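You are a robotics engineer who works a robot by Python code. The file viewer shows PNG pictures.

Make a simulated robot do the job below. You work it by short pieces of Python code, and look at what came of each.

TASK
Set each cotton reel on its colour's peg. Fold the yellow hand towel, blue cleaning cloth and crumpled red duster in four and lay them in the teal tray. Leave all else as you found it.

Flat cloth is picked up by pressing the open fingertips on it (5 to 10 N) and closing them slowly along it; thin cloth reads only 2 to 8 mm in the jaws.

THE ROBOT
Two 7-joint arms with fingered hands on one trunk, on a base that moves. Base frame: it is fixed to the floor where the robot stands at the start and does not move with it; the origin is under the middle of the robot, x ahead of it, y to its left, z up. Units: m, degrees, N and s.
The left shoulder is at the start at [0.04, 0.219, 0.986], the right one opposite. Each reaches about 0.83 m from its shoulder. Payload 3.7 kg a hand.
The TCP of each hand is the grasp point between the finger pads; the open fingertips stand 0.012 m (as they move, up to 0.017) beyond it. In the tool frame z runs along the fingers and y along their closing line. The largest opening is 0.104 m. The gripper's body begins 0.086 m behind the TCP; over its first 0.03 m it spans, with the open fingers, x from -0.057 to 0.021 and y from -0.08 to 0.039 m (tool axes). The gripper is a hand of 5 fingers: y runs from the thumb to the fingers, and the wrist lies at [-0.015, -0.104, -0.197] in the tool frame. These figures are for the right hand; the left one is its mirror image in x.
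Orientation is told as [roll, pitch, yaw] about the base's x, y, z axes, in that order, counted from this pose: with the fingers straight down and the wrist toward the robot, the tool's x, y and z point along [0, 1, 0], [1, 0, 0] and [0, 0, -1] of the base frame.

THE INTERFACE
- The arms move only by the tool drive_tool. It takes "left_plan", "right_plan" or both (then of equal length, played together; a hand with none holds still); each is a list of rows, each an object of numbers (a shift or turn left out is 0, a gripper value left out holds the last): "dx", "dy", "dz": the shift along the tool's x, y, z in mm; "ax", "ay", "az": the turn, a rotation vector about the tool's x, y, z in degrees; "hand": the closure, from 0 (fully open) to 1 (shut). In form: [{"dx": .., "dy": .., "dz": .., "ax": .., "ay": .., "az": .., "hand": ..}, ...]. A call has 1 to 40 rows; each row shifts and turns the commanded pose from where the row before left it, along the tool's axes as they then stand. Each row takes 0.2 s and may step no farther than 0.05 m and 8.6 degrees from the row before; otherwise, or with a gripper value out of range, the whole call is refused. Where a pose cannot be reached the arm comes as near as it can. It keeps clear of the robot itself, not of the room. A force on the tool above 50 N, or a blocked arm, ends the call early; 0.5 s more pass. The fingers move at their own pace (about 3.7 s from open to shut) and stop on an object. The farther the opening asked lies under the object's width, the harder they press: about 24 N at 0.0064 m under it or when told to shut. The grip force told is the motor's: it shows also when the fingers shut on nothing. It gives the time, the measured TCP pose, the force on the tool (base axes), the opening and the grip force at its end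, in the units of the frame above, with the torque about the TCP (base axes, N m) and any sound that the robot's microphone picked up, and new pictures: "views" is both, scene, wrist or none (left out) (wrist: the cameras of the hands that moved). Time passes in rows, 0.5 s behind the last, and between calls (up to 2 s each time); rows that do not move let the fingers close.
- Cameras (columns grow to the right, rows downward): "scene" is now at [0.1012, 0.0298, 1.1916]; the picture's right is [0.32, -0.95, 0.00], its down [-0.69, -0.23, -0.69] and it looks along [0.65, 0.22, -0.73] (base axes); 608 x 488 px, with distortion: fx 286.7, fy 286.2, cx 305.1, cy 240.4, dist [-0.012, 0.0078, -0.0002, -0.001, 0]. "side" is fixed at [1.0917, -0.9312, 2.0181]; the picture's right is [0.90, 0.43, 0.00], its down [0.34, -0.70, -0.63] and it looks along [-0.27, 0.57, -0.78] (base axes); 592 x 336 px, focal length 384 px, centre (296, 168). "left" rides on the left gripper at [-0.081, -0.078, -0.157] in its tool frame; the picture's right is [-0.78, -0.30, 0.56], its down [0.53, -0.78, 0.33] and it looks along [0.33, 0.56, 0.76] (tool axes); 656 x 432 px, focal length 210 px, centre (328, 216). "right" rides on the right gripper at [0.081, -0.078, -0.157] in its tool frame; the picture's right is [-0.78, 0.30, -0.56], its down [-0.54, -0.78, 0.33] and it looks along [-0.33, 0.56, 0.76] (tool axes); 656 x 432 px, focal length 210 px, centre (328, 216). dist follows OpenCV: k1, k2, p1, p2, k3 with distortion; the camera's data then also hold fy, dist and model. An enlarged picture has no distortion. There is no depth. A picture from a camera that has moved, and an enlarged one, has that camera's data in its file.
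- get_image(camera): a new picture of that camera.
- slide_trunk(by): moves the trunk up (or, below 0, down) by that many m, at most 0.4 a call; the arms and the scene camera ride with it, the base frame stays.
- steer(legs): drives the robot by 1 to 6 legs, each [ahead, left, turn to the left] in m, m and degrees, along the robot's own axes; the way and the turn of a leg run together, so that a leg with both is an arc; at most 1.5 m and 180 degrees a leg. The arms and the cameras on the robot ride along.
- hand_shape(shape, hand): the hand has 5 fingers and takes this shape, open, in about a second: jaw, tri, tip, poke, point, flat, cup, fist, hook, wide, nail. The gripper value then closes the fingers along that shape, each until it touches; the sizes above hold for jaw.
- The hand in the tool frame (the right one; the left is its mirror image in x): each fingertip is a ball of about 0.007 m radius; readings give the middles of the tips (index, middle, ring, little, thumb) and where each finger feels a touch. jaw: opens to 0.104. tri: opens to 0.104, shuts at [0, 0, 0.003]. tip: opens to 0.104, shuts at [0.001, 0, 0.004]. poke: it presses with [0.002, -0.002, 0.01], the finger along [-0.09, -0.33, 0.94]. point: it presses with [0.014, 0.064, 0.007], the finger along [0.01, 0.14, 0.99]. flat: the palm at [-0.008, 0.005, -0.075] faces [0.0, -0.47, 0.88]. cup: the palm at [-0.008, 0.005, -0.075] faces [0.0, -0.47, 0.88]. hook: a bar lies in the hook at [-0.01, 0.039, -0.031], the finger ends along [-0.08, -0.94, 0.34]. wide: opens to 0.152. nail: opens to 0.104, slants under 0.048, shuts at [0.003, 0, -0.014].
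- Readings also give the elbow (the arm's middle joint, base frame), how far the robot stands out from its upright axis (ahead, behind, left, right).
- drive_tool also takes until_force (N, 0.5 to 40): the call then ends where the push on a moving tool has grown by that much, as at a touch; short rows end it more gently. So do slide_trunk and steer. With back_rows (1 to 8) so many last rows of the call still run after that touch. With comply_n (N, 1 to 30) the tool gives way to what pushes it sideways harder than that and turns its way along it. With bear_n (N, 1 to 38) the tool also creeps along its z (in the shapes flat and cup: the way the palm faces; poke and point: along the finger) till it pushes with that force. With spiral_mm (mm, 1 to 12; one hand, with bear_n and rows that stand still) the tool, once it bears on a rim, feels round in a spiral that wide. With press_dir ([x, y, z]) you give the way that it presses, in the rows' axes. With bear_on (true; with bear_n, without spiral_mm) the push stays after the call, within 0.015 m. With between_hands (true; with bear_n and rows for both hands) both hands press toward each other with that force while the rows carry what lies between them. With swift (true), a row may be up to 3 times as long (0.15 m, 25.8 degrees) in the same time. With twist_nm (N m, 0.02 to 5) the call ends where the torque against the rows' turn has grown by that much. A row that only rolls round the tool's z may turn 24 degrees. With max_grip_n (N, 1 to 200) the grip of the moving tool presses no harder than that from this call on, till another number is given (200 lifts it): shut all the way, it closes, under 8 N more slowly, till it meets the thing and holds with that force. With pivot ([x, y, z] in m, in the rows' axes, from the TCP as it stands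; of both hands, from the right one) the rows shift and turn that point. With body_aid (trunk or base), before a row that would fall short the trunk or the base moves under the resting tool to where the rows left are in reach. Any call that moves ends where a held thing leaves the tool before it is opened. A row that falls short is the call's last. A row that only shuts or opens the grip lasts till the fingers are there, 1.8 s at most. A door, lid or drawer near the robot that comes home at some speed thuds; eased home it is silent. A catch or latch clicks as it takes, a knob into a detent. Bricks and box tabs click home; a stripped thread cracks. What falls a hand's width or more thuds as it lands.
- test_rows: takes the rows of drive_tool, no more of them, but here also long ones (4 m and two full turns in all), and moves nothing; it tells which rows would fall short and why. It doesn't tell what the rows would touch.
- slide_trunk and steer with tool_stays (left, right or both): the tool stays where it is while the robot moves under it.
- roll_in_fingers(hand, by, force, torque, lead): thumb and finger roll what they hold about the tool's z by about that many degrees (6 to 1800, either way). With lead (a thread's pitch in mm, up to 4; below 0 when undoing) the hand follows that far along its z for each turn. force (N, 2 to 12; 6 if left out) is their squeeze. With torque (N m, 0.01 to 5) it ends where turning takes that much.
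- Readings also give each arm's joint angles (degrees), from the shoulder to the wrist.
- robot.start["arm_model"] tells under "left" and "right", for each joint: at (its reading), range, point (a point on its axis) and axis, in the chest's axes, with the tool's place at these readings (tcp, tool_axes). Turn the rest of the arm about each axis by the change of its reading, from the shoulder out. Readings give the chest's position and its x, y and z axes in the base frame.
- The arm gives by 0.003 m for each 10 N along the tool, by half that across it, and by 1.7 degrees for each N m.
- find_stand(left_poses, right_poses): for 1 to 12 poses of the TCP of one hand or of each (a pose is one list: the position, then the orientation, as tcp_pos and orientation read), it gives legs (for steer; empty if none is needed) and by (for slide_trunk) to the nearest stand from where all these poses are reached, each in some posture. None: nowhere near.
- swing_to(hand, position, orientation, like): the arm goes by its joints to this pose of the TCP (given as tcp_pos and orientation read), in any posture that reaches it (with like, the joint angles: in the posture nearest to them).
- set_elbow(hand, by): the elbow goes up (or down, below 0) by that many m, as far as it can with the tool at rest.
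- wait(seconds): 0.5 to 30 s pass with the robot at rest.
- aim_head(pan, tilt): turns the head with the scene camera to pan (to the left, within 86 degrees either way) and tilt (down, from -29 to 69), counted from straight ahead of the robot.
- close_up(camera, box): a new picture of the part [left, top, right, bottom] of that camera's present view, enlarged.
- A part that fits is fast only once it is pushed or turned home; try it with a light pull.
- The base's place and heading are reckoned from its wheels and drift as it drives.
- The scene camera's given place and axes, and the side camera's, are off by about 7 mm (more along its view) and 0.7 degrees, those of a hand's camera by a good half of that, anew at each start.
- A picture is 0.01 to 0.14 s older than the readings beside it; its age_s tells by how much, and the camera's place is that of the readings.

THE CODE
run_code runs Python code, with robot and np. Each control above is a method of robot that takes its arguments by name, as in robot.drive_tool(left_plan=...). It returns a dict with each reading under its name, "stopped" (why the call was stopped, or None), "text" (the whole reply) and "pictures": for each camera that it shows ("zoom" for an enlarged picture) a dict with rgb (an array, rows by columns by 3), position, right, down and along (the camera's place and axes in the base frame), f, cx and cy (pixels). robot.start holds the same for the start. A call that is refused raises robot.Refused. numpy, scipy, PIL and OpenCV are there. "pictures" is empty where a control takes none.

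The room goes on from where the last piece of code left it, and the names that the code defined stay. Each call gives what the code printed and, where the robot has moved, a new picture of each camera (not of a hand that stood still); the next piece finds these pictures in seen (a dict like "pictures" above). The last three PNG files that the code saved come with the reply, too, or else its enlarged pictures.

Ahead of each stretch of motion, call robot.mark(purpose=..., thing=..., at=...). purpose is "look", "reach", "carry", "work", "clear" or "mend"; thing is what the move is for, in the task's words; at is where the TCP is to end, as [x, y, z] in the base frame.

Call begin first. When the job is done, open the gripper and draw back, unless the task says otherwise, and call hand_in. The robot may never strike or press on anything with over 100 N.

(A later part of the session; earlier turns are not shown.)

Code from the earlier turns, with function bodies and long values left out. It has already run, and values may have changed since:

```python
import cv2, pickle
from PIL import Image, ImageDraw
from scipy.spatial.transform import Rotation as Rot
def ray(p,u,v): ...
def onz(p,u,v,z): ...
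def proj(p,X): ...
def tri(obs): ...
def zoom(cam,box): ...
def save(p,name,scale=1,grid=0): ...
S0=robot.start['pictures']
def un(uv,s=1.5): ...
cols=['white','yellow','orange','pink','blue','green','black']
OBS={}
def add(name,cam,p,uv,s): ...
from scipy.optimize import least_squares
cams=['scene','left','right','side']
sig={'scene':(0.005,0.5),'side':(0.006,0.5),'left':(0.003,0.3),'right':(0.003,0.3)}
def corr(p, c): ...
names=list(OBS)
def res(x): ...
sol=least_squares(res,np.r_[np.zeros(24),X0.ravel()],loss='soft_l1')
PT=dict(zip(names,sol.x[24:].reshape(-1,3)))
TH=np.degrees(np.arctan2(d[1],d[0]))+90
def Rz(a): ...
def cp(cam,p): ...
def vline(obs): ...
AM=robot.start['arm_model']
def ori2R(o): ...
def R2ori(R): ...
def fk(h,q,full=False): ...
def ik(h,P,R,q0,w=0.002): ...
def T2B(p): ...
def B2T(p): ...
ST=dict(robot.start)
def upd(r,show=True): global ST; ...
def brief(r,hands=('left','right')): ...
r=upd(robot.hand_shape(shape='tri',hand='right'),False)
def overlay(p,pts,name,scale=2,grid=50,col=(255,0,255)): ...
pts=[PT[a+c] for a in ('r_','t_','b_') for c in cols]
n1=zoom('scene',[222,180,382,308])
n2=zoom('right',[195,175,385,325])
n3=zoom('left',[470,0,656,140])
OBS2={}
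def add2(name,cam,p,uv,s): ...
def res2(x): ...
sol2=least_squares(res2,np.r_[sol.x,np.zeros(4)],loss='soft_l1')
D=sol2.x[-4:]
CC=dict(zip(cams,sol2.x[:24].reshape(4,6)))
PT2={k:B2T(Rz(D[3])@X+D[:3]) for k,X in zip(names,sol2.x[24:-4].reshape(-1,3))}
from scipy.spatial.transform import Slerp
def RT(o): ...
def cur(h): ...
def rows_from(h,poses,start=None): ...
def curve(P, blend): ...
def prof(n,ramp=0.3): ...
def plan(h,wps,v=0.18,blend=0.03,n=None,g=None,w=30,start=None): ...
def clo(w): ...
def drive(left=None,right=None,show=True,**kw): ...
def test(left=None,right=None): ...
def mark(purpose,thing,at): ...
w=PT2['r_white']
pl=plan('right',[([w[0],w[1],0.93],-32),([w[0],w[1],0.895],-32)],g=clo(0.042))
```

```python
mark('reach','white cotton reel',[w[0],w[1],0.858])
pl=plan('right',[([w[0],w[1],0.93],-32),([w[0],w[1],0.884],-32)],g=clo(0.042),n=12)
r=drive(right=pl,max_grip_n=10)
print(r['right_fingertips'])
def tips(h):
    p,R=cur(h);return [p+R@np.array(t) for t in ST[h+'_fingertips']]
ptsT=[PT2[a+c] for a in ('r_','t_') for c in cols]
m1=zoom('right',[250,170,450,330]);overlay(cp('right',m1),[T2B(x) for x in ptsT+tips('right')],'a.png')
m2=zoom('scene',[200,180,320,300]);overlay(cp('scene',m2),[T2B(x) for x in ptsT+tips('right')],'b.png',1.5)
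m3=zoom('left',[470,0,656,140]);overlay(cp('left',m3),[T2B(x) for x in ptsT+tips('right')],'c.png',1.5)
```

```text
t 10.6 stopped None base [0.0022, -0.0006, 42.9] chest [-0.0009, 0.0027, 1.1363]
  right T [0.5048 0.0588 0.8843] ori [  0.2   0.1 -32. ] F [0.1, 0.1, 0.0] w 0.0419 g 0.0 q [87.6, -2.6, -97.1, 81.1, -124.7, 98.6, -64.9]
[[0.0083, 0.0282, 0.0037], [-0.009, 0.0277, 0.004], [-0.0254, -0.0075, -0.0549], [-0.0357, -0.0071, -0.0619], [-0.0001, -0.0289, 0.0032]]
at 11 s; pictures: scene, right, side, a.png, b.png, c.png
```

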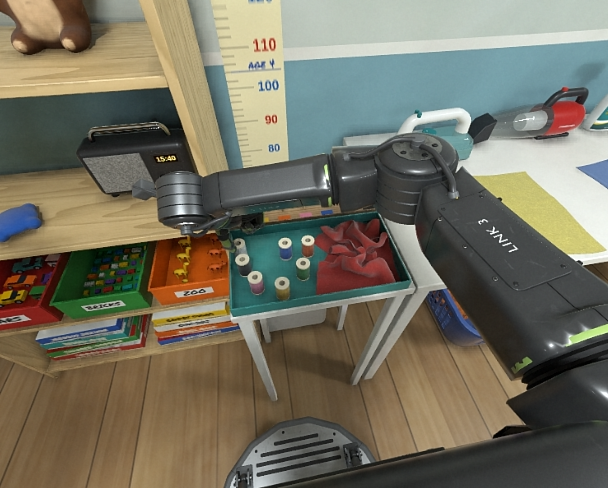

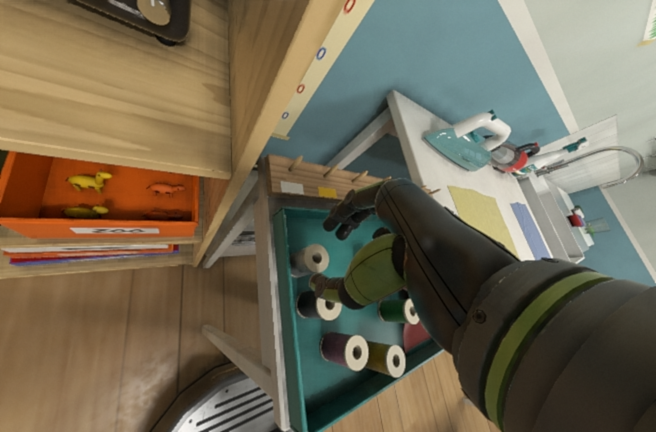

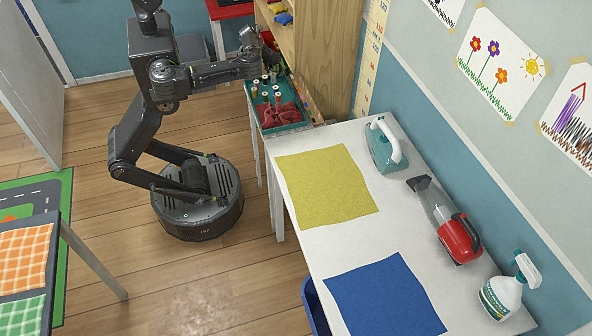

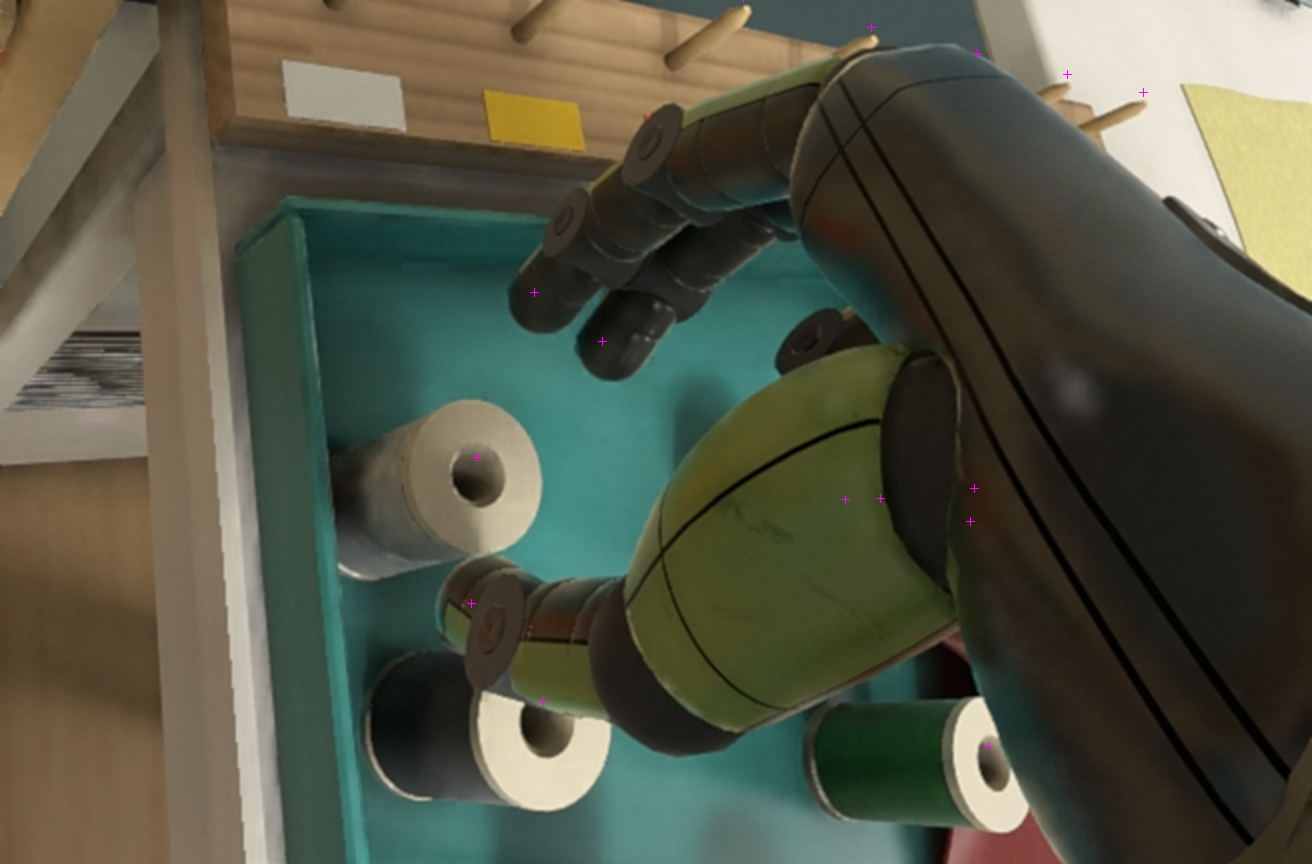

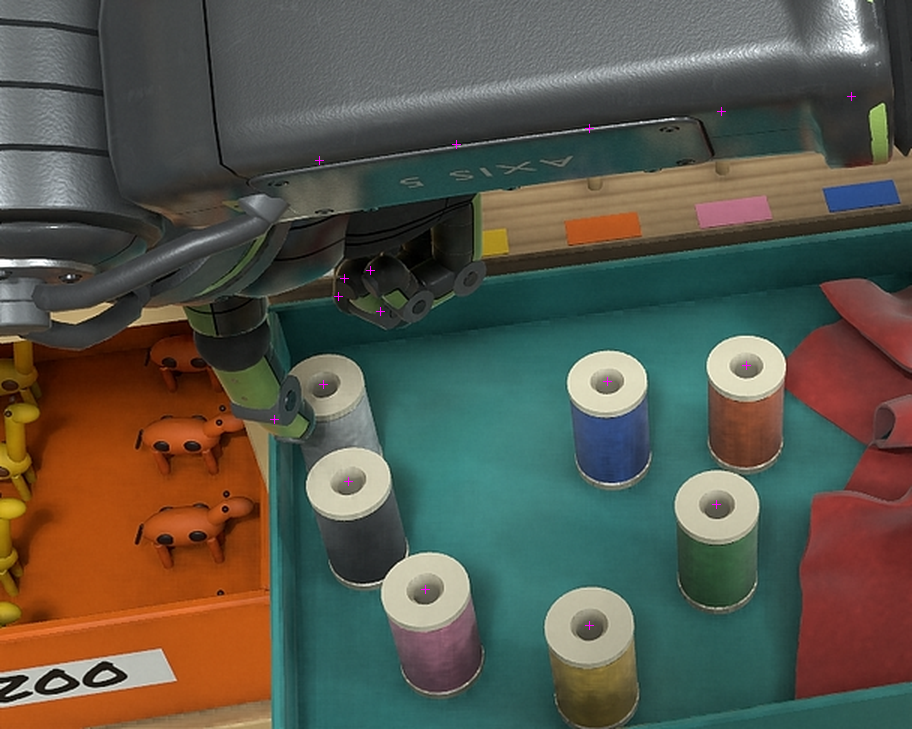

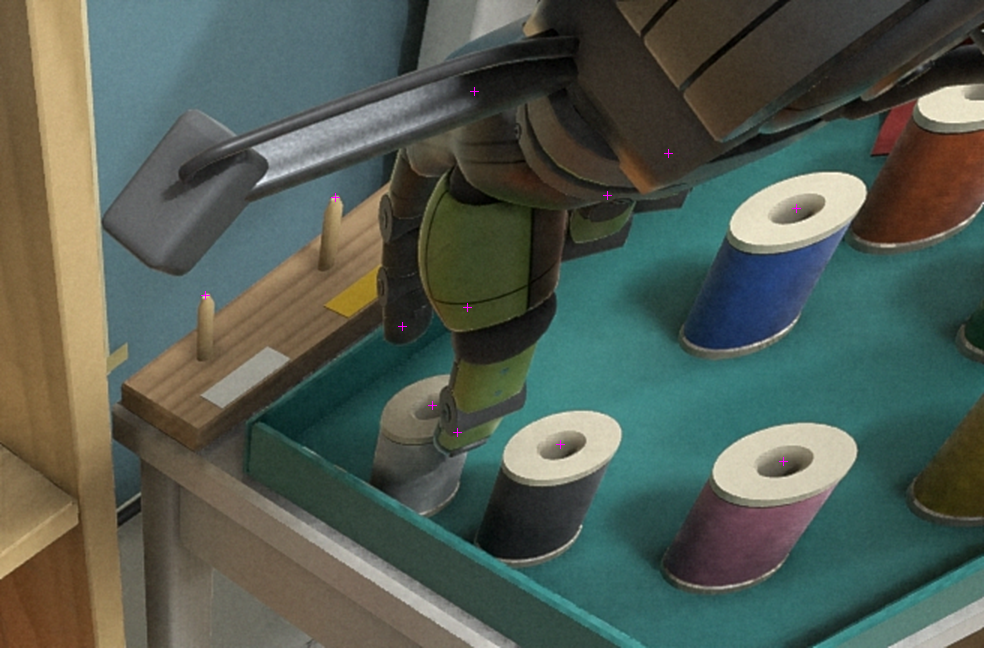

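```python
def projN(p,X):
    r=X-p['position'];zc=r@p['along'];zc=np.where(zc>1e-3,zc,np.nan)
    x=r@p['right']/zc;y=r@p['down']/zc
    if p.get('dist') is not None:
        k1,k2,p1,p2,k3=p['dist']; r2=x*x+y*y;c=1+k1*r2+k2*r2*r2+k3*r2**3
        x,y=x*c+2*p1*x*y+p2*(r2+2*x*x), y*c+p1*(r2+2*y*y)+2*p2*x*y
    return np.nan_to_num(p['cx']+p['f']*x,nan=-99),np.nan_to_num(p['cy']+p.get('fy',p['f'])*y,nan=-99)
def ortho(p,z,xr,yr,res):
    # picture of the plane z: up = +x(T), left = +y(T)
    xs=np.arange(xr[1],xr[0],-res);ys=np.arange(yr[1],yr[0],-res)
    Xg,Yg=np.meshgrid(xs,ys,indexing='ij');X=np.stack([Xg,Yg,np.full_like(Xg,z)],-1)@Rz(TH).T
    u,v=projN(p,X)
    return cv2.remap(p['rgb'],u.astype(np.float32),v.astype(np.float32),cv2.INTER_CUBIC),xs,ys
def find_reel(p,c,rng=0.009):
    res=0.00025;W=0.017+rng
    im,xs,ys=ortho(p,c[2],(c[0]-W,c[0]+W),(c[1]-W,c[1]+W),res)
    g=im.astype(np.float32).min(2)
    n=int(0.017/res);a=np.arange(-n,n+1)*res;rr=np.hypot(*np.meshgrid(a,a))
    t=np.zeros_like(rr);t[(rr>0.0060)&(rr<0.0080)]=1;t[(rr>0.0038)&(rr<0.0056)]=-1.3
    t[(rr>0.0125)&(rr<0.0140)]=0.5;t[(rr>0.0144)&(rr<0.0159)]=-0.45
    m=cv2.matchTemplate(g,t.astype(np.float32),cv2.TM_CCOEFF_NORMED);i,j=np.unravel_index(m.argmax(),m.shape)
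    return np.array([xs[i+n],ys[j+n],c[2]]),float(m.max())
for nm,cam,p in [('m1','right',m1),('m2','scene',m2),('m3','left',m3),('n2','right',n2)]:
    for k in cols:
        c=PT2['r_'+k];u,v=proj(cp(cam,p),T2B(c))
        if 10<u<p['rgb'].shape[1]-10 and 10<v<p['rgb'].shape[0]-10:
            f,sc=find_reel(cp(cam,p),c);print(nm,k,(f-c)*1000,round(sc,2))
m4=zoom('right',[250,140,460,400]);overlay(cp('right',m4),[T2B(x) for x in ptsT+tips('right')],'a.png')
m5=zoom('right',[260,140,450,265]);overlay(cp('right',m5),[T2B(x) for x in ptsT+tips('right')],'b.png')
m6=zoom('side',[235,50,315,120]);overlay(cp('side',m6),[T2B(x) for x in ptsT+tips('right')],'c.png')
```

```text
m1 white [-3. -0.  0.] 0.42
m1 orange [ 0.5 -1.5  0. ] 0.11
m1 blue [-8.25  4.    0.  ] 0.12
m1 green [-3.75 -0.25  0.  ] 0.33
m1 black [-3.5 -0.   0. ] 0.31
m2 white [ 0. -0.  0.] 0.28
m2 yellow [ 0.25 -0.    0.  ] 0.43
m2 orange [ 0. -0.  0.] 0.4
m2 pink [0.25 0.25 0.  ] 0.4
m2 blue [ 0.25 -0.    0.  ] 0.39
m2 green [ 0. -0.  0.] 0.41
m2 black [ 0. -0.  0.] 0.36
m3 white [0.   0.25 0.  ] 0.17
m3 pink [ 0.25 -0.    0.  ] 0.44
m3 blue [ 0. -0.  0.] 0.4
m3 black [ 0. -0.  0.] 0.42
n2 white [0.25 0.25 0.  ] 0.42
n2 yellow [ 0.25 -0.25  0.  ] 0.46
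n2 orange [ 0.25 -0.    0.  ] 0.44
n2 pink [ 0.25 -0.    0.  ] 0.45
n2 blue [ 0.25 -0.    0.  ] 0.43
n2 green [ 0.25 -0.25  0.  ] 0.45
n2 black [ 0.25 -0.    0.  ] 0.45
at 11 s; pictures: a.png, b.png, c.png
```

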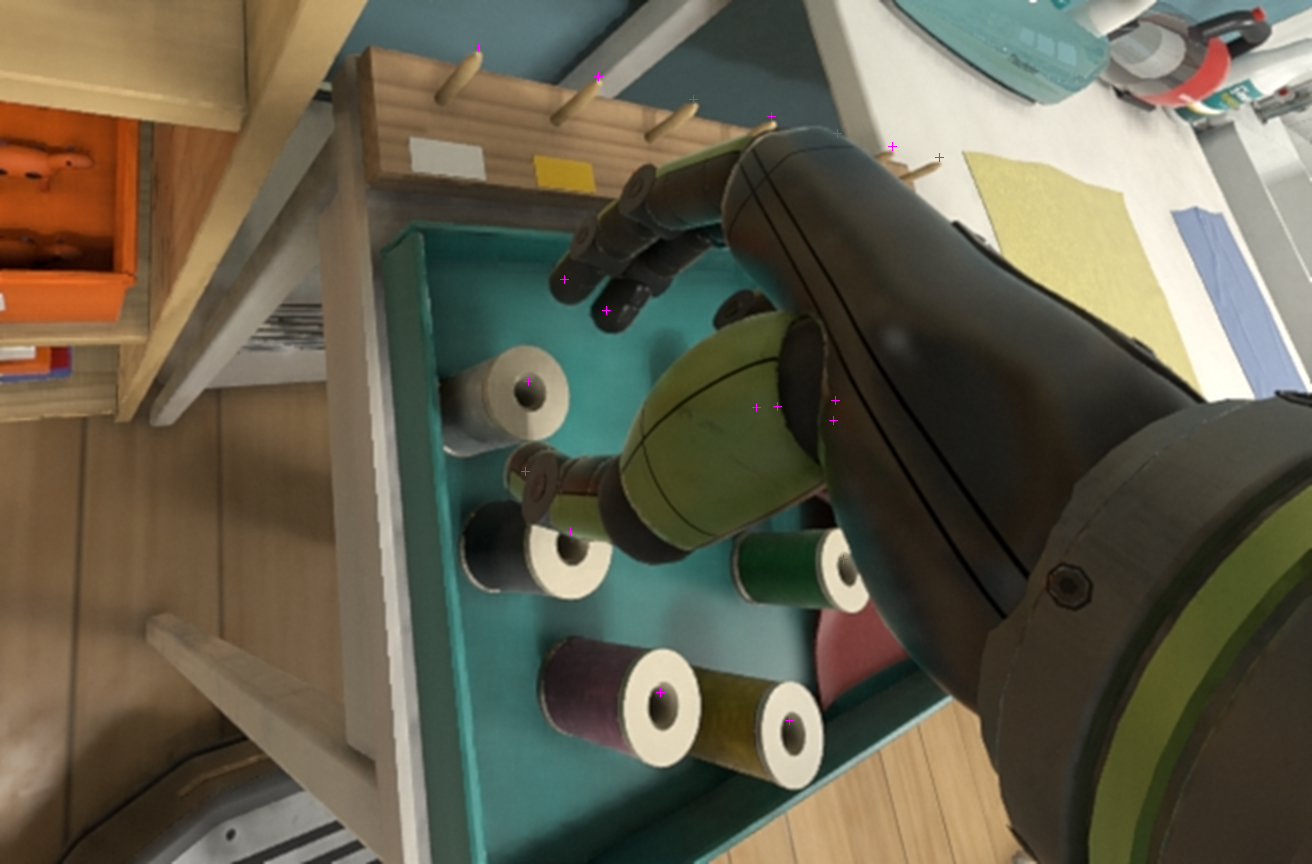

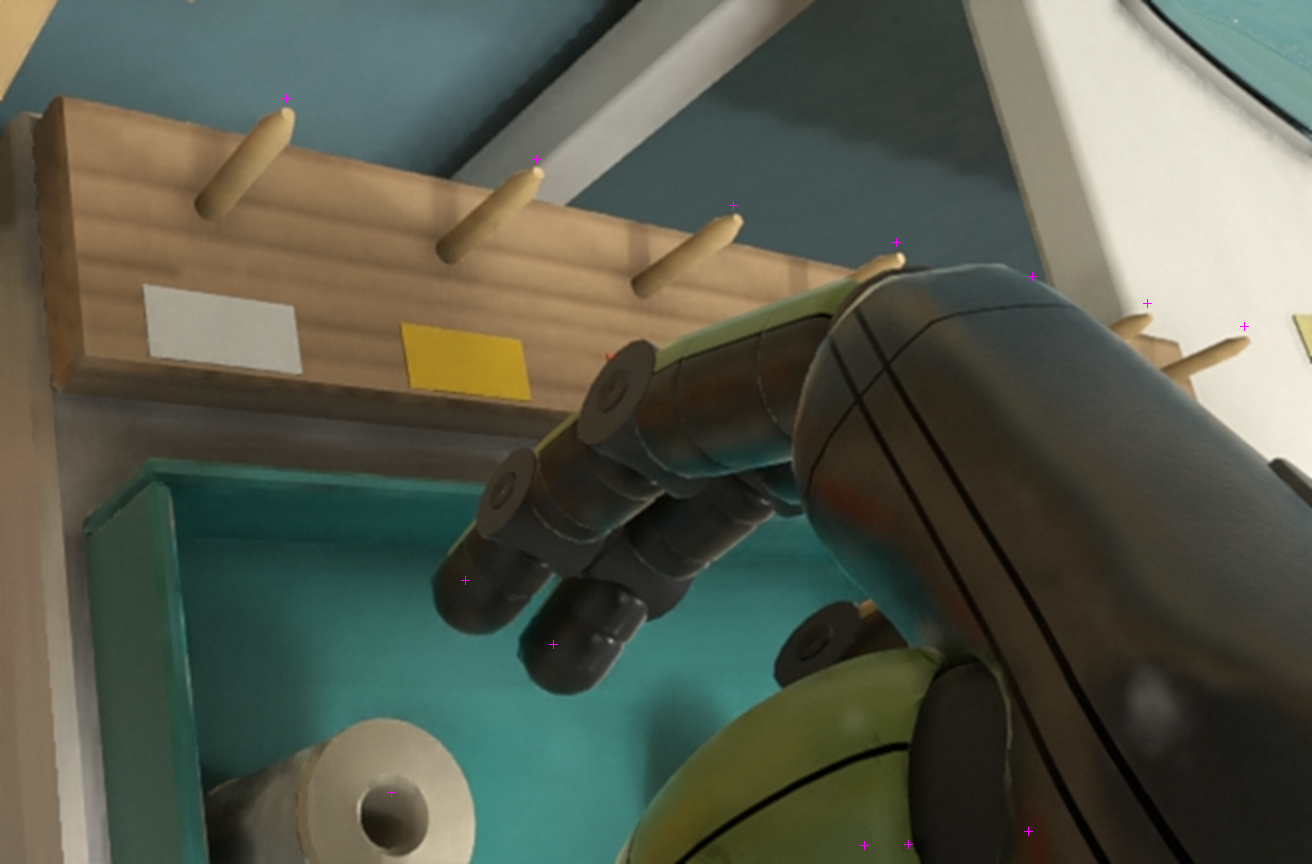

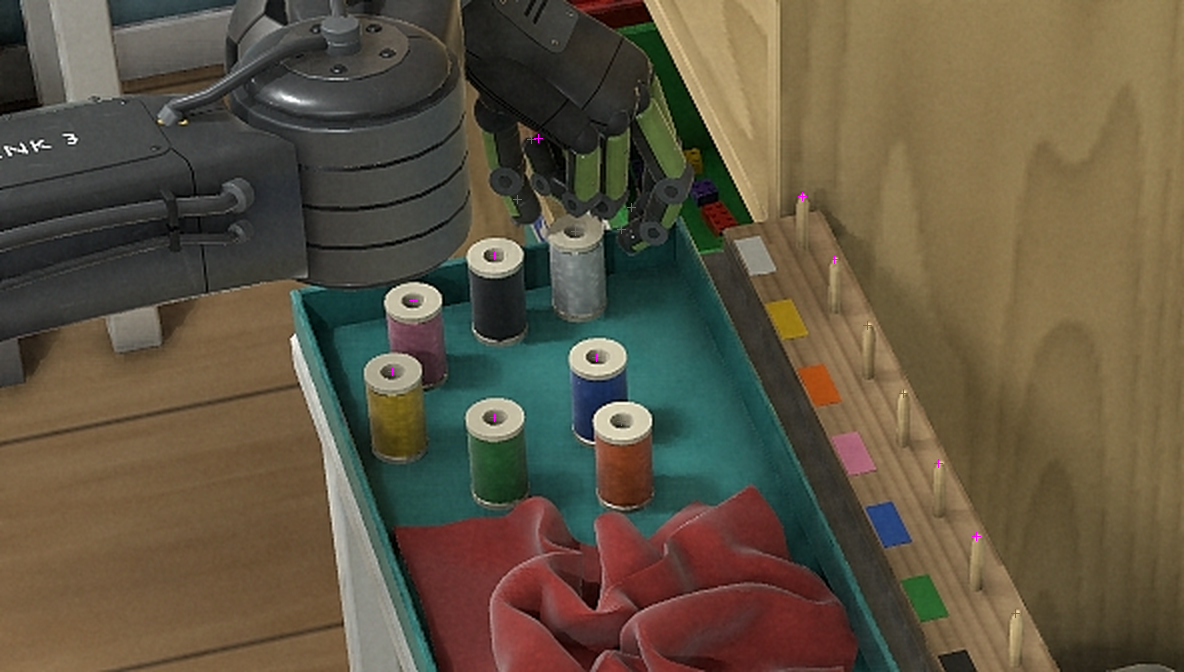

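```python
def jaxes(h,q):
    m=AM[h];R=np.eye(3);t=np.zeros(3);out=[]
    for i in range(7):
        a=np.array(m['axis'][i]);a=a/np.linalg.norm(a);p=np.array(m['point'][i])
        out.append((R@a,R@p+t))
        Ri=Rot.from_rotvec(a*np.radians(q[i]-m['at'][i])).as_matrix()
        t=t+R@(p-Ri@p);R=R@Ri
    return out
def twist(h,st):
    # 6x7: base-frame twist (v at origin, w) for each joint
    A=np.array(st['chest axes']).T;c=np.array(st['chest position']);J=[]
    for a,p in jaxes(h,st[h+'_joint angles']):
        a=A@a;p=A@p+c;J.append(np.r_[np.cross(p,a),a])
    return np.array(J).T
def apply_tw(p,tw):
    q=dict(p);q['position']=p['position']+tw[:3]+np.cross(tw[3:],p['position'])
    Rm=Rot.from_rotvec(tw[3:]).as_matrix()
    for k in ('right','down','along'): q[k]=Rm@p[k]
    return q
st0=dict(robot.start)
st1=dict(ST);st1.update({'right_joint angles':[114.6,17.9,-80.8,107.2,-99.5,98.4,-92.2],'chest position':[-0.0009,0.002,1.1356]})
VO=[] # name, cam, pic, u, v, twist J, stand
for O,st,sd in ((OBS,st0,0),(OBS2,st1,1)):
    for k in O:
        for cam,p,u,v in O[k]: VO.append((k,cam,p,u,v,twist(cam,st) if cam in('left','right') else None,sd))
TO=[] # fingertip observations: hand, told point(base), J of that hand, cam, pic,u,v,Jcam
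def addv(k,cam,p,uv,s=2,sd=1):
    VO.append((k,cam,p,*(un(uv,s) if s else uv),twist(cam,ST) if cam in('left','right') else None,sd))
def addt(h,i,cam,p,uv,s=2):
    TO.append((h,T2B(tips(h)[i]),twist(h,ST),cam,p,*un(uv,s),twist(cam,ST) if cam in('left','right') else None))
for k in ('white','black','pink','yellow','green'):
    f,sc=find_reel(cp('right',m4),PT2['r_'+k]);print(k,(f-PT2['r_'+k])*1000,sc);addv('r_'+k,'right',m4,proj(cp('right',m4),T2B(f)),0)
for k,uv in dict(white=(287,112),yellow=(539,172),orange=(738,218),pink=(902,257),green=(1150,317),black=(1247,340)).items(): addv('t_'+k,'right',m5,uv)
addv('yFL','right',m4,(963,152));addv('yFR','right',m4,(1121,191))
addt('right',0,'right',m5,(475,592));addt('right',1,'right',m5,(566,650))
addt('right',4,'side',m6,(525,210));addt('right',4,'scene',m2,(292,424),1.5);addt('right',4,'left',m3,(465,435),1.5);addt('right',0,'left',m3,(403,324),1.5)
from scipy.sparse import lil_matrix
def unpack(x): return x[:24].reshape(4,6),dict(left=x[24:31],right=x[31:38]),x[38:42],x[42:].reshape(-1,3)
def res3(x):
    C,DQ,D,X=unpack(x);r=[]
    for i,c in enumerate(cams): r+=list(C[i,:3]/sig[c][0])+list(C[i,3:]/np.radians(sig[c][1]))
    r+=list(x[24:38]/np.radians(0.25))+list(D/[0.003,0.003,0.0005,0.3]);cache={}
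    def cam_of(cam,p,J):
        if id(p) not in cache:
            q=corr(p,C[cams.index(cam)]);cache[id(p)]=q if J is None else apply_tw(q,J@DQ[cam])
        return cache[id(p)]
    RD=Rz(D[3])
    for k,cam,p,u,v,J,sd in VO:
        Xk=X[names.index(k)]
        if sd==1 and cam!='side': Xk=RD@Xk+D[:3]
        r+=list((proj(cam_of(cam,p,J),Xk)-[u,v])/0.8)
    for h,P,Jh,cam,p,u,v,J in TO:
        tw=Jh@DQ[h];Xk=P+tw[:3]+np.cross(tw[3:],P)
        if cam=='side': Xk=RD.T@(Xk-D[:3])
        r+=list((proj(cam_of(cam,p,J),Xk)-[u,v])/1.5)
    for grp in (['r_'+c for c in cols],['t_'+c for c in cols],['yFL','yNL','yNR','yFR','bNL','bFL','bFR']):
        z=np.array([X[names.index(g),2] for g in grp]); r+=list((z-z.mean())/0.0007)
    for c in cols: r+=list((X[names.index('t_'+c),:2]-X[names.index('b_'+c),:2])/0.001)
    return np.array(r)
x3=np.r_[sol2.x[:24],np.zeros(14),sol2.x[-4:],sol2.x[24:-4]]
def refit():
    global x3,CC,DQ,PT2,D
    s=least_squares(res3,x3,loss='soft_l1',x_scale='jac',max_nfev=15);x3=s.x
    C,DQ,D,X=unpack(x3);CC=dict(zip(cams,C))
    PT2={k:B2T(Rz(D[3])@Xk+D[:3]) for k,Xk in zip(names,X)}
    print('rms',np.sqrt(np.mean(s.fun**2)),'dq',np.degrees(DQ['right']),np.degrees(DQ['left']),'D',D)
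    for c in cams: print(c,CC[c][:3]*1000,np.degrees(CC[c][3:]))
    return s
s=refit()
def cp(cam,p,st=None):
    q=corr(p,CC[cam])
    return apply_tw(q,twist(cam,st or ST)@DQ[cam]) if cam in('left','right') else q
def err_at(h,P=None,R=None):
    # true minus told, T frame, at the present pose or at (P,R)
    st=dict(ST)
    if P is None: P=cur(h)[0]
    else:
        A=np.array(ST['chest axes']).T;c=np.array(ST['chest position'])
        st[h+'_joint angles']=ik(h,A.T@(T2B(P)-c),A.T@Rz(TH)@RT(R),np.array(ST[h+'_joint angles']),w=0.05)[0]
    tw=twist(h,st)@DQ[h];return B2T(tw[:3]+np.cross(tw[3:],T2B(P))),np.degrees(B2T(tw[3:]))
print(err_at('right'),s.fun[-42-12-0:][:0])
for k in cols: print(k,PT2['r_'+k],PT2['t_'+k],err_at('right',PT2['t_'+k],-10)[0]*1000)
overlay(cp('right',m4),[T2B(PT2[a+c]) for a in ('r_','t_') for c in cols]+[T2B(t+err_at('right')[0]) for t in tips('right')],'a.png')
overlay(cp('scene',m2),[T2B(PT2[a+c]) for a in ('r_','t_') for c in cols]+[T2B(t+err_at('right')[0]) for t in tips('right')],'b.png',1.5)
```

```text
white [-3. -0.  0.] 0.4144510328769684
black [-3.5 -0.   0. ] 0.29904744029045105
pink [-3.5  -0.25  0.  ] 0.4790184199810028
yellow [-3.75 -0.5   0.  ] 0.4629356265068054
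green [-3.5 -0.   0. ] 0.31529301404953003
rms 0.7279834686696199 dq [ 0.0803  0.1802 -0.2985  0.1063 -0.0349 -0.0186 -0.2438] [ 0.0172  0.2774  0.0225 -0.0959 -0.1602 -0.051   0.0643] D [-0.0006 -0.0003  0.0004 -0.0949]
scene [-2.7656 -0.018  -3.6781] [-0.1928 -0.2731 -0.1737]
left [-0.0147 -0.1677 -0.4291] [-0.188  -0.2436 -0.096 ]
right [-1.7064 -0.632  -9.3778] [-0.1137 -0.1363 -0.1796]
side [-3.9038 -4.6172  2.1829] [-0.0053 -0.0275 -0.2797]
(array([ 0.0007, -0.0025, -0.0008]), array([-0.4153, -0.0363,  0.1479])) []
white [0.5037 0.0618 0.8701] [0.623  0.0607 0.8656] [ 0.804  -2.6682 -0.4827]
yellow [ 0.3907 -0.0171  0.8699] [0.6227 0.0067 0.8657] [ 0.4208 -2.7022 -0.7077]
orange [ 0.4865 -0.0852  0.8696] [ 0.6229 -0.0469  0.8656] [ 0.0708 -2.6803 -0.8516]
pink [0.413  0.0325 0.8699] [ 0.623  -0.1008  0.8657] [-0.2554 -2.6151 -0.9535]
blue [ 0.4879 -0.0359  0.8699] [ 0.6229 -0.1544  0.8657] [-0.5516 -2.5174 -1.0282]
green [ 0.4293 -0.0645  0.8698] [ 0.623  -0.2085  0.8656] [-0.8163 -2.397  -1.0825]
black [0.4602 0.0549 0.8699] [ 0.6232 -0.2625  0.8652] [-1.0412 -2.2673 -1.1167]
at 11 s; pictures: a.png, b.png
```

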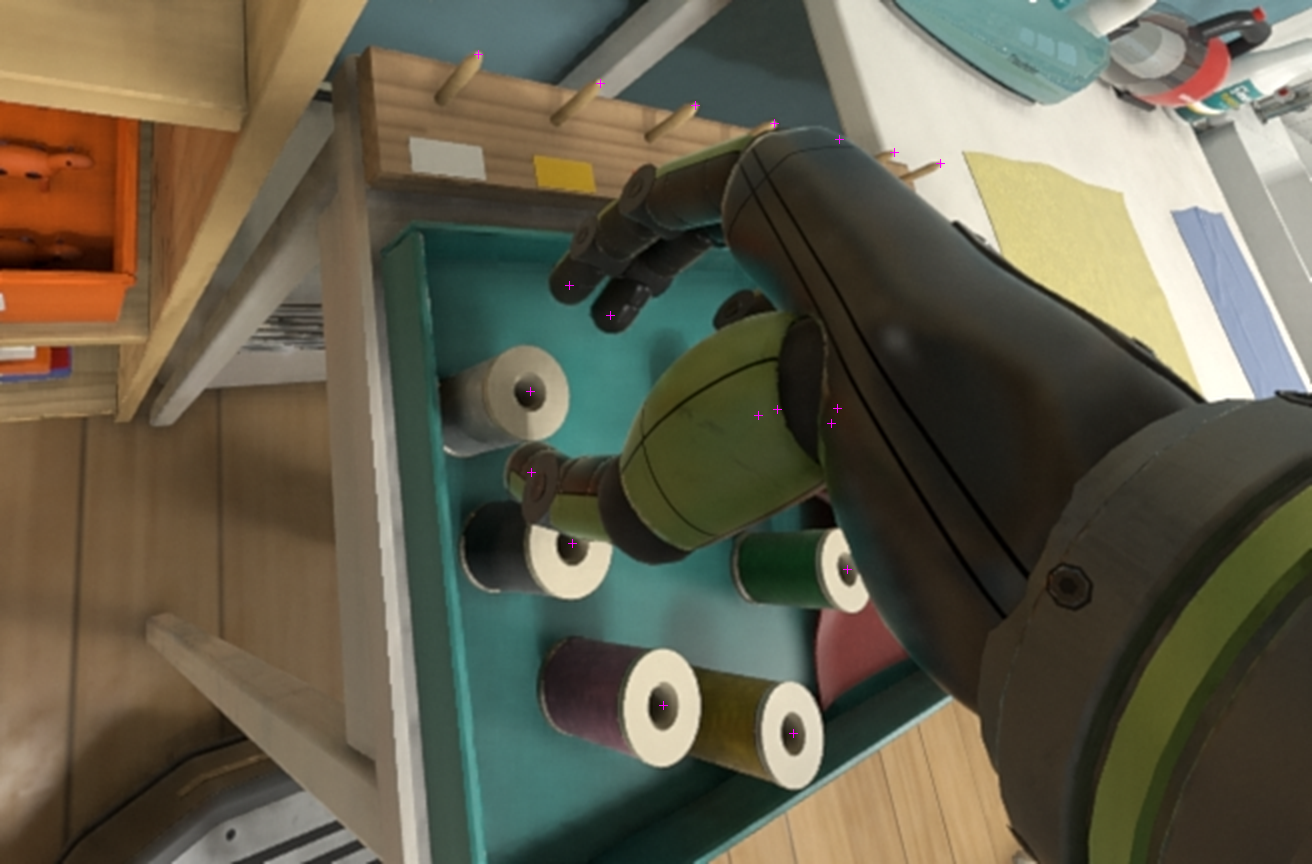

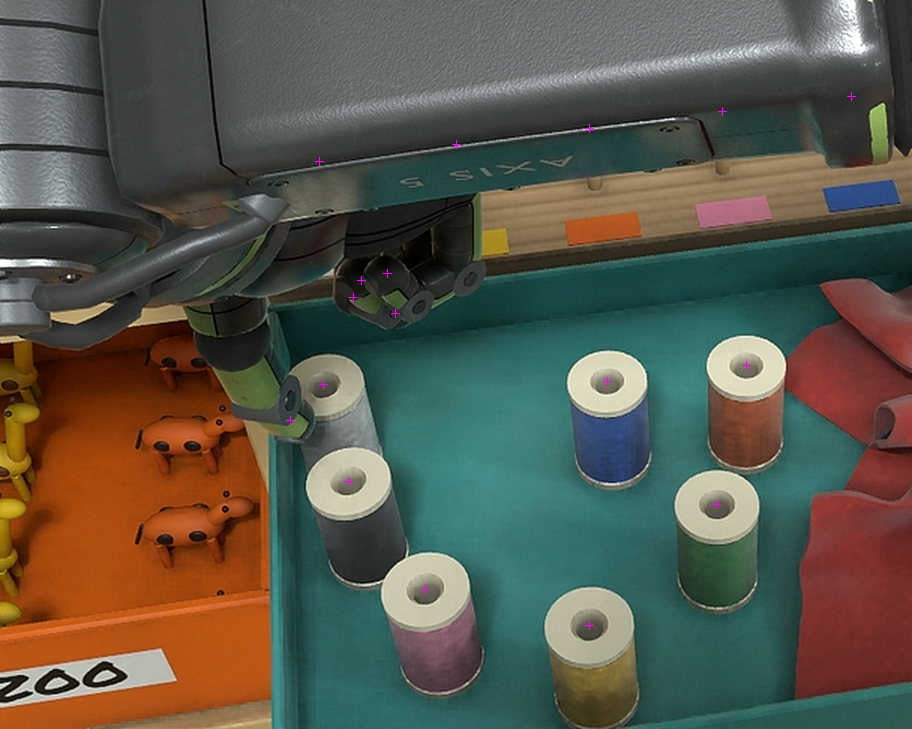

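```python
def told(h,P,o): return np.array(P,float)-err_at(h,np.array(P,float),o)[0]
def hold(pl,n,g): return pl+[(pl[-1][0],pl[-1][1],g)]*n
w=PT2['r_white'];G=told('right',[w[0],w[1],0.861],-32);print(G)
pl=plan('right',[(G+[0,0,0.014],-32),(G,-32)],v=0.05,blend=0.006,g=clo(0.042))
pl=hold(pl,1,clo(0.042));pl=hold(pl,1,clo(0.016))
r=drive(right=pl,max_grip_n=10)
print(r['text'][:1400])
m1=zoom('right',[260,190,400,310]);overlay(cp('right',m1),[T2B(PT2[a+c]) for a in ('r_','t_') for c in cols]+[T2B(t+err_at('right')[0]) for t in tips('right')],'a.png',1.5)
print(find_reel(cp('right',m1),w)[0]-w)
```

```text
[0.503  0.0643 0.8617]
t 12.9 stopped None base [0.0022, -0.0006, 42.9] chest [-0.001, 0.0028, 1.1367]
  right T [0.5028 0.0641 0.8623] ori [ -0.3   0.  -32.1] F [-0.1, 0.1, 0.1] w 0.0238 g 7.3 q [83.0, -3.9, -96.0, 79.0, -129.3, 99.3, -65.7]
clock: 12.9
left_tcp_pos: [-0.0589, 0.5225, 1.1177]
left_orientation: [-0.3, 0.1, 42.5]
left_ft_force: [0.0, 0.0, 0.1]
left_mean force: [-0.1, -0.03, 0.1]
left_moment: [0.0, 0.02, 0.0]
left_grip_width: 0.1036
left_grasp_force: 0.0
left_shape: jaw
left_fingertips: [[-0.0063, 0.0585, 0.0032], [0.011, 0.0587, 0.0046], [0.0277, 0.0598, 0.0001], [0.0422, 0.057, -0.019], [0.0, -0.0588, 0.0013]]
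left_joint angles: [58.2, 115.7, -29.7, 122.7, 107.8, -72.3, 18.5]
left_elbow: [-0.3901, 0.3329, 1.2201]
right_tcp_pos: [0.3215, 0.3918, 0.8623]
right_orientation: [-0.3, 0.0, 11.3]
right_ft_force: [-0.1, 0.1, 0.1]
right_mean force: [0.03, 0.08, 0.05]
right_moment: [-0.02, 0.0, -0.01]
right_grip_width: 0.0238
right_grasp_force: 7.3
right_shape: tri
right_fingertips: [[0.0092, 0.018, 0.0034], [-0.0093, 0.0181, 0.0035], [-0.0253, -0.0071, -0.0602], [-0.0359, -0.008, -0.0653], [0.0003, -0.0179, 0.0018]]
right_touch: [[0.0074, 0.0124, 0.0039], [-0.0056, 0.0137, 0.0035], -, -, [-0.0011, -0.0125, 0.0022]]
right_joint angles: [83.0, -3.9, -96.0, 79.0, -129.3, 99.3, -65.7]
right_elbow: [0.3791, 0.109, 1.0968]
right joints allow a turn about the tool's z of: [50.0, -90.0]
trunk travel left (down, up): [-0.373, 0.098]
robot x, y, heading: [0.0022, -0.0006, 42.9]
stands out: [0.55, 0.36, 0.58, 0.27]
chest position: [-0.001, 0.0028, 1.1367]
chest axes: [[0.7332, 0.6801, -0.0009], [-0.6801, 0.7331, -0.0024
[ 0.0013 -0.0018  0.    ]
at 13 s; pictures: scene, right, side, a.png
```

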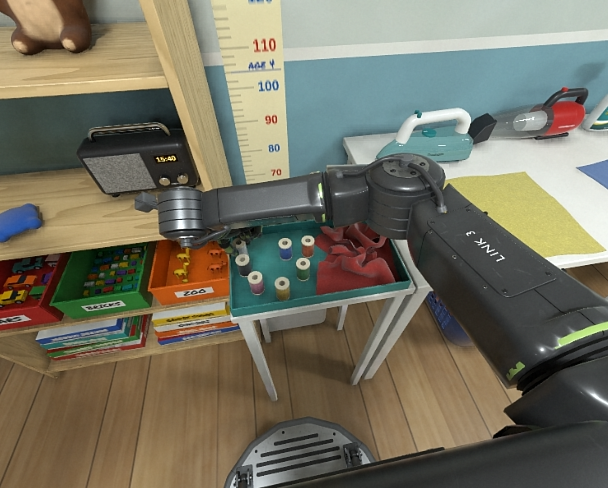

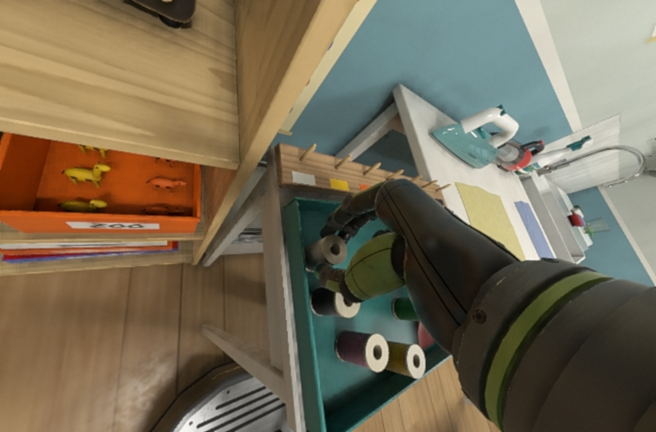

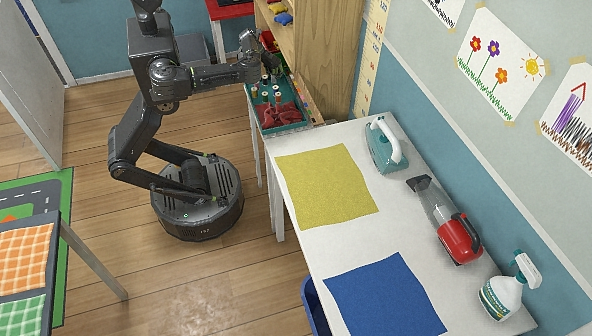

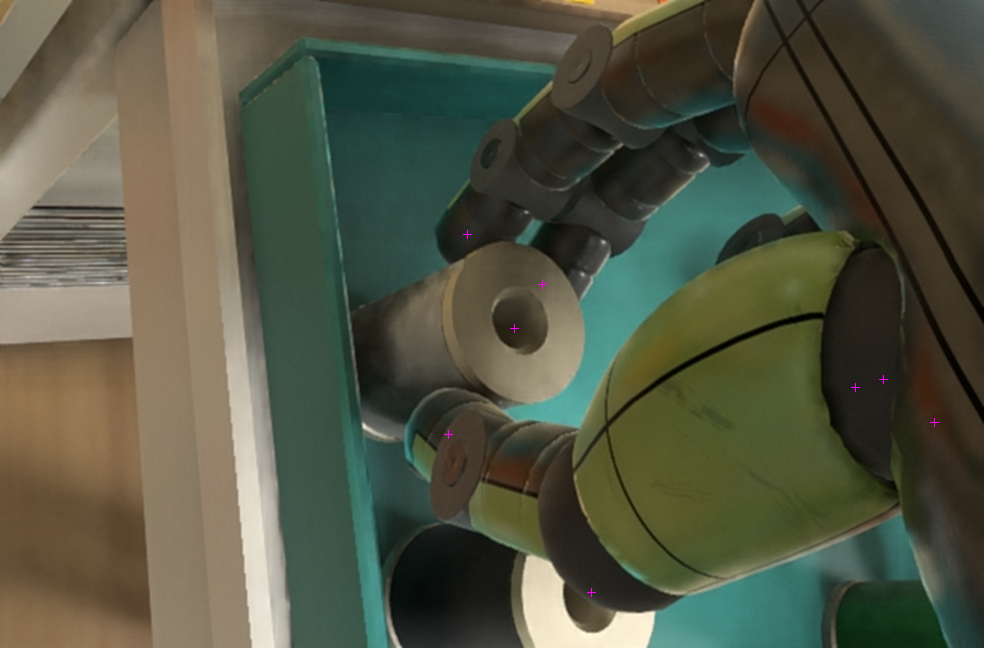

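```python
def over_peg(k,yaw,z,off=(0,0.0012,0)):
    t=PT2['t_'+k];P=np.array([t[0],t[1],z])-RT(yaw)@np.array(off);return told('right',P,yaw)
H=over_peg('white',-5,0.9055)
mark('carry','white cotton reel',over_peg('white',-5,0.869))
p0,_=cur('right')
pl=plan('right',[([p0[0],p0[1],0.921],-32),([H[0],H[1],0.921],-5),(H,-5)],v=0.15,blend=[0.035,0.014])
test(right=pl)
r=drive(right=pl)
def circ(c,rad,n=12,R=np.eye(3)): return [np.array(c)+R@np.array([rad*np.cos(a),rad*np.sin(a),0]) for a in np.linspace(0,2*np.pi,n,endpoint=False)]
def held_view(k,off=(0,0.0012),box=[260,190,400,310]):
    p,R=cur('right');p=p+err_at('right')[0]
    top=p+R@[off[0],off[1],-0.009];bot=p+R@[off[0],off[1],0.035];t=PT2['t_'+k]
    pts=[top,bot,t,t-[0,0,0.031]]+circ(top,0.0142,12,R)+circ(bot,0.0142,16,R)
    a=zoom('right',box);overlay(cp('right',a),[T2B(x) for x in pts],'a.png',1.5)
    u,v=proj(cp('scene',S_scene()),T2B(bot));b=zoom('scene',[int(u-40),int(v-32),int(u+40),int(v+32)]);overlay(cp('scene',b),[T2B(x) for x in pts],'b.png',1.2)
    u,v=proj(cp('side',S0['side']),T2B(bot));c=zoom('side',[int(u-35),int(v-20),int(u+35),int(v+20)]);overlay(cp('side',c),[T2B(x) for x in pts],'c.png',1.5)
    return a,b,c
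def S_scene(): return robot.get_image(camera='scene')['pictures']['scene']
hv=held_view('white')
```

```text
every row is in reach
right fingertips at the last pose, as now bent (base frame): [[0.416, 0.491, 0.902], [0.428, 0.477, 0.903], [0.418, 0.449, 0.966], [0.424, 0.439, 0.972], [0.394, 0.462, 0.904]]
t 15.4 stopped None base [0.0022, -0.0006, 42.9] chest [-0.0006, 0.003, 1.1367]
  right T [0.6216 0.0631 0.9065] ori [ 0.   0.  -5.1] F [-0.1, 0.0, -0.1] w 0.0221 g 7.3 q [88.1, -2.2, -93.6, 59.0, -125.1, 72.3, -107.2]
at 15 s; pictures: scene, right, side, a.png, b.png, c.png
```

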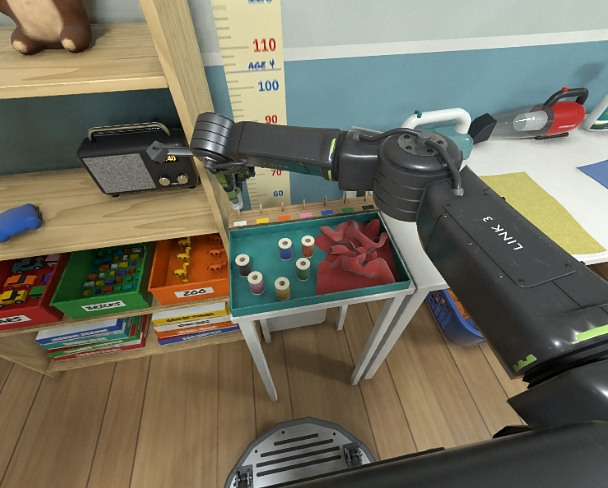

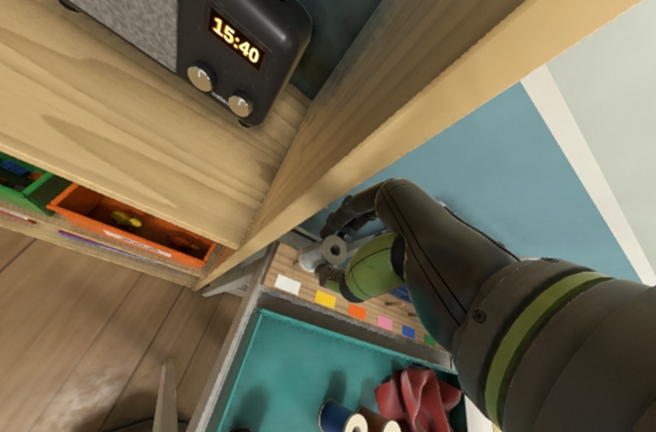

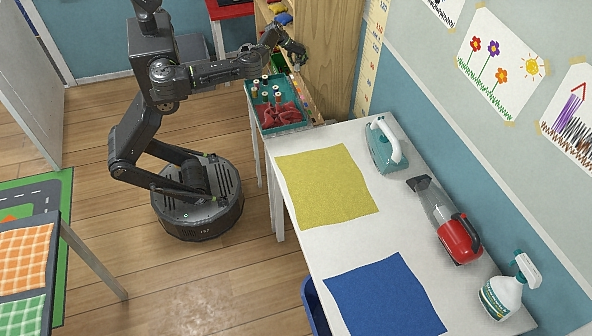

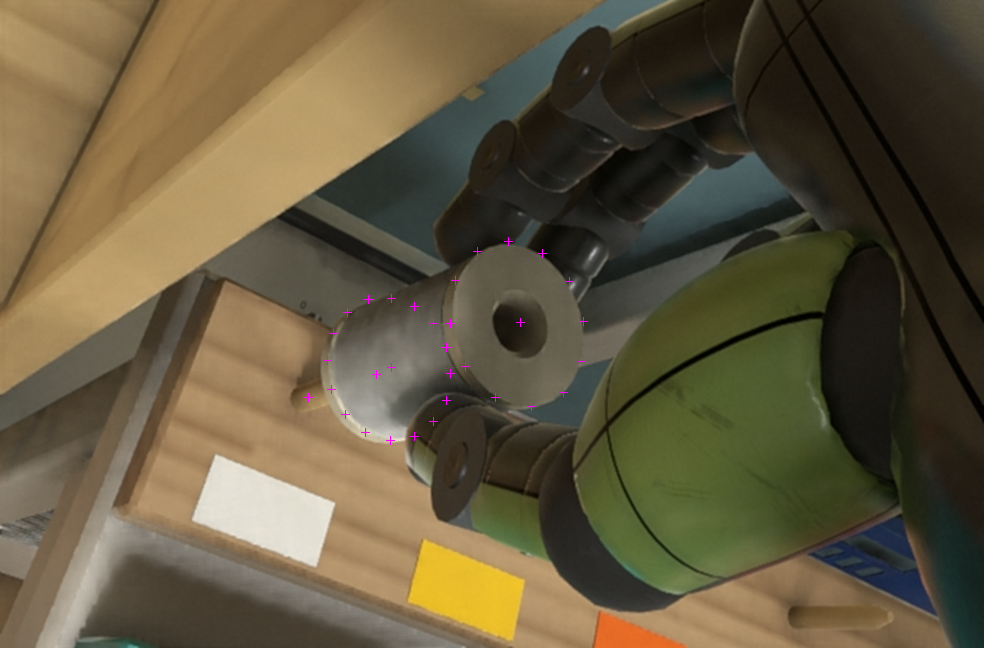

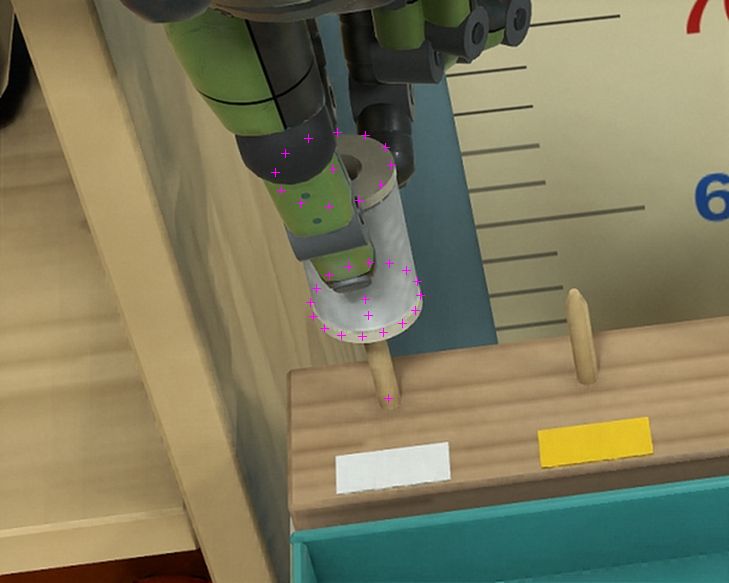

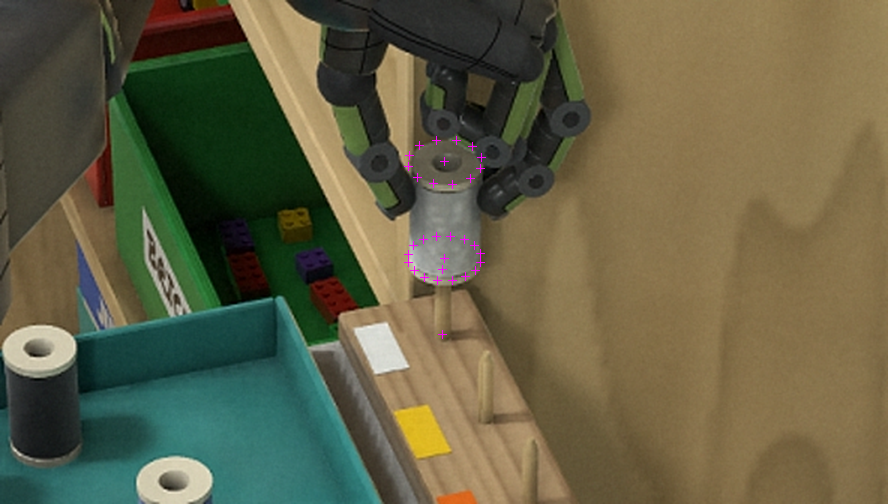

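```python
E=over_peg('white',-5,0.868)
pl=plan('right',[(E,-5)],v=0.03)
r=drive(right=pl,until_force=2.5)
print(r['text'][:200])
hv=held_view('white')
```

```text
t 18.1 stopped stopped in row 9 (right hand): the force on the tool changed by as much as was asked; the commanded pose now lies on the row's line, as far along as the tool got base [0.0022, -0.0006, 42.9] chest [-0.0009, 0.0027, 1.1351]
  right T [0.6205 0.0637 0.8706] ori [ 0.  -0.1 -5.2] F [0.2, -0.2, 1.2] w 0.0224 g 8.4 q [84.4, -2.7, -94.4, 57.9, -128.3, 70.1, -105.9]
clock: 18.1
left_tcp_pos: [-0.0588, 0.5226, 1.1176]
left_orientation: [-0.3, 0.2, 42.4]
left_ft_force: [0.0, 0.1, 0.2]
left_moment: [-0.02, 0.01, -0.01]
left_grip_width: 0.1036
left_grasp_force: 0.0
l
at 18 s; pictures: scene, right, side, a.png, b.png, c.png
```

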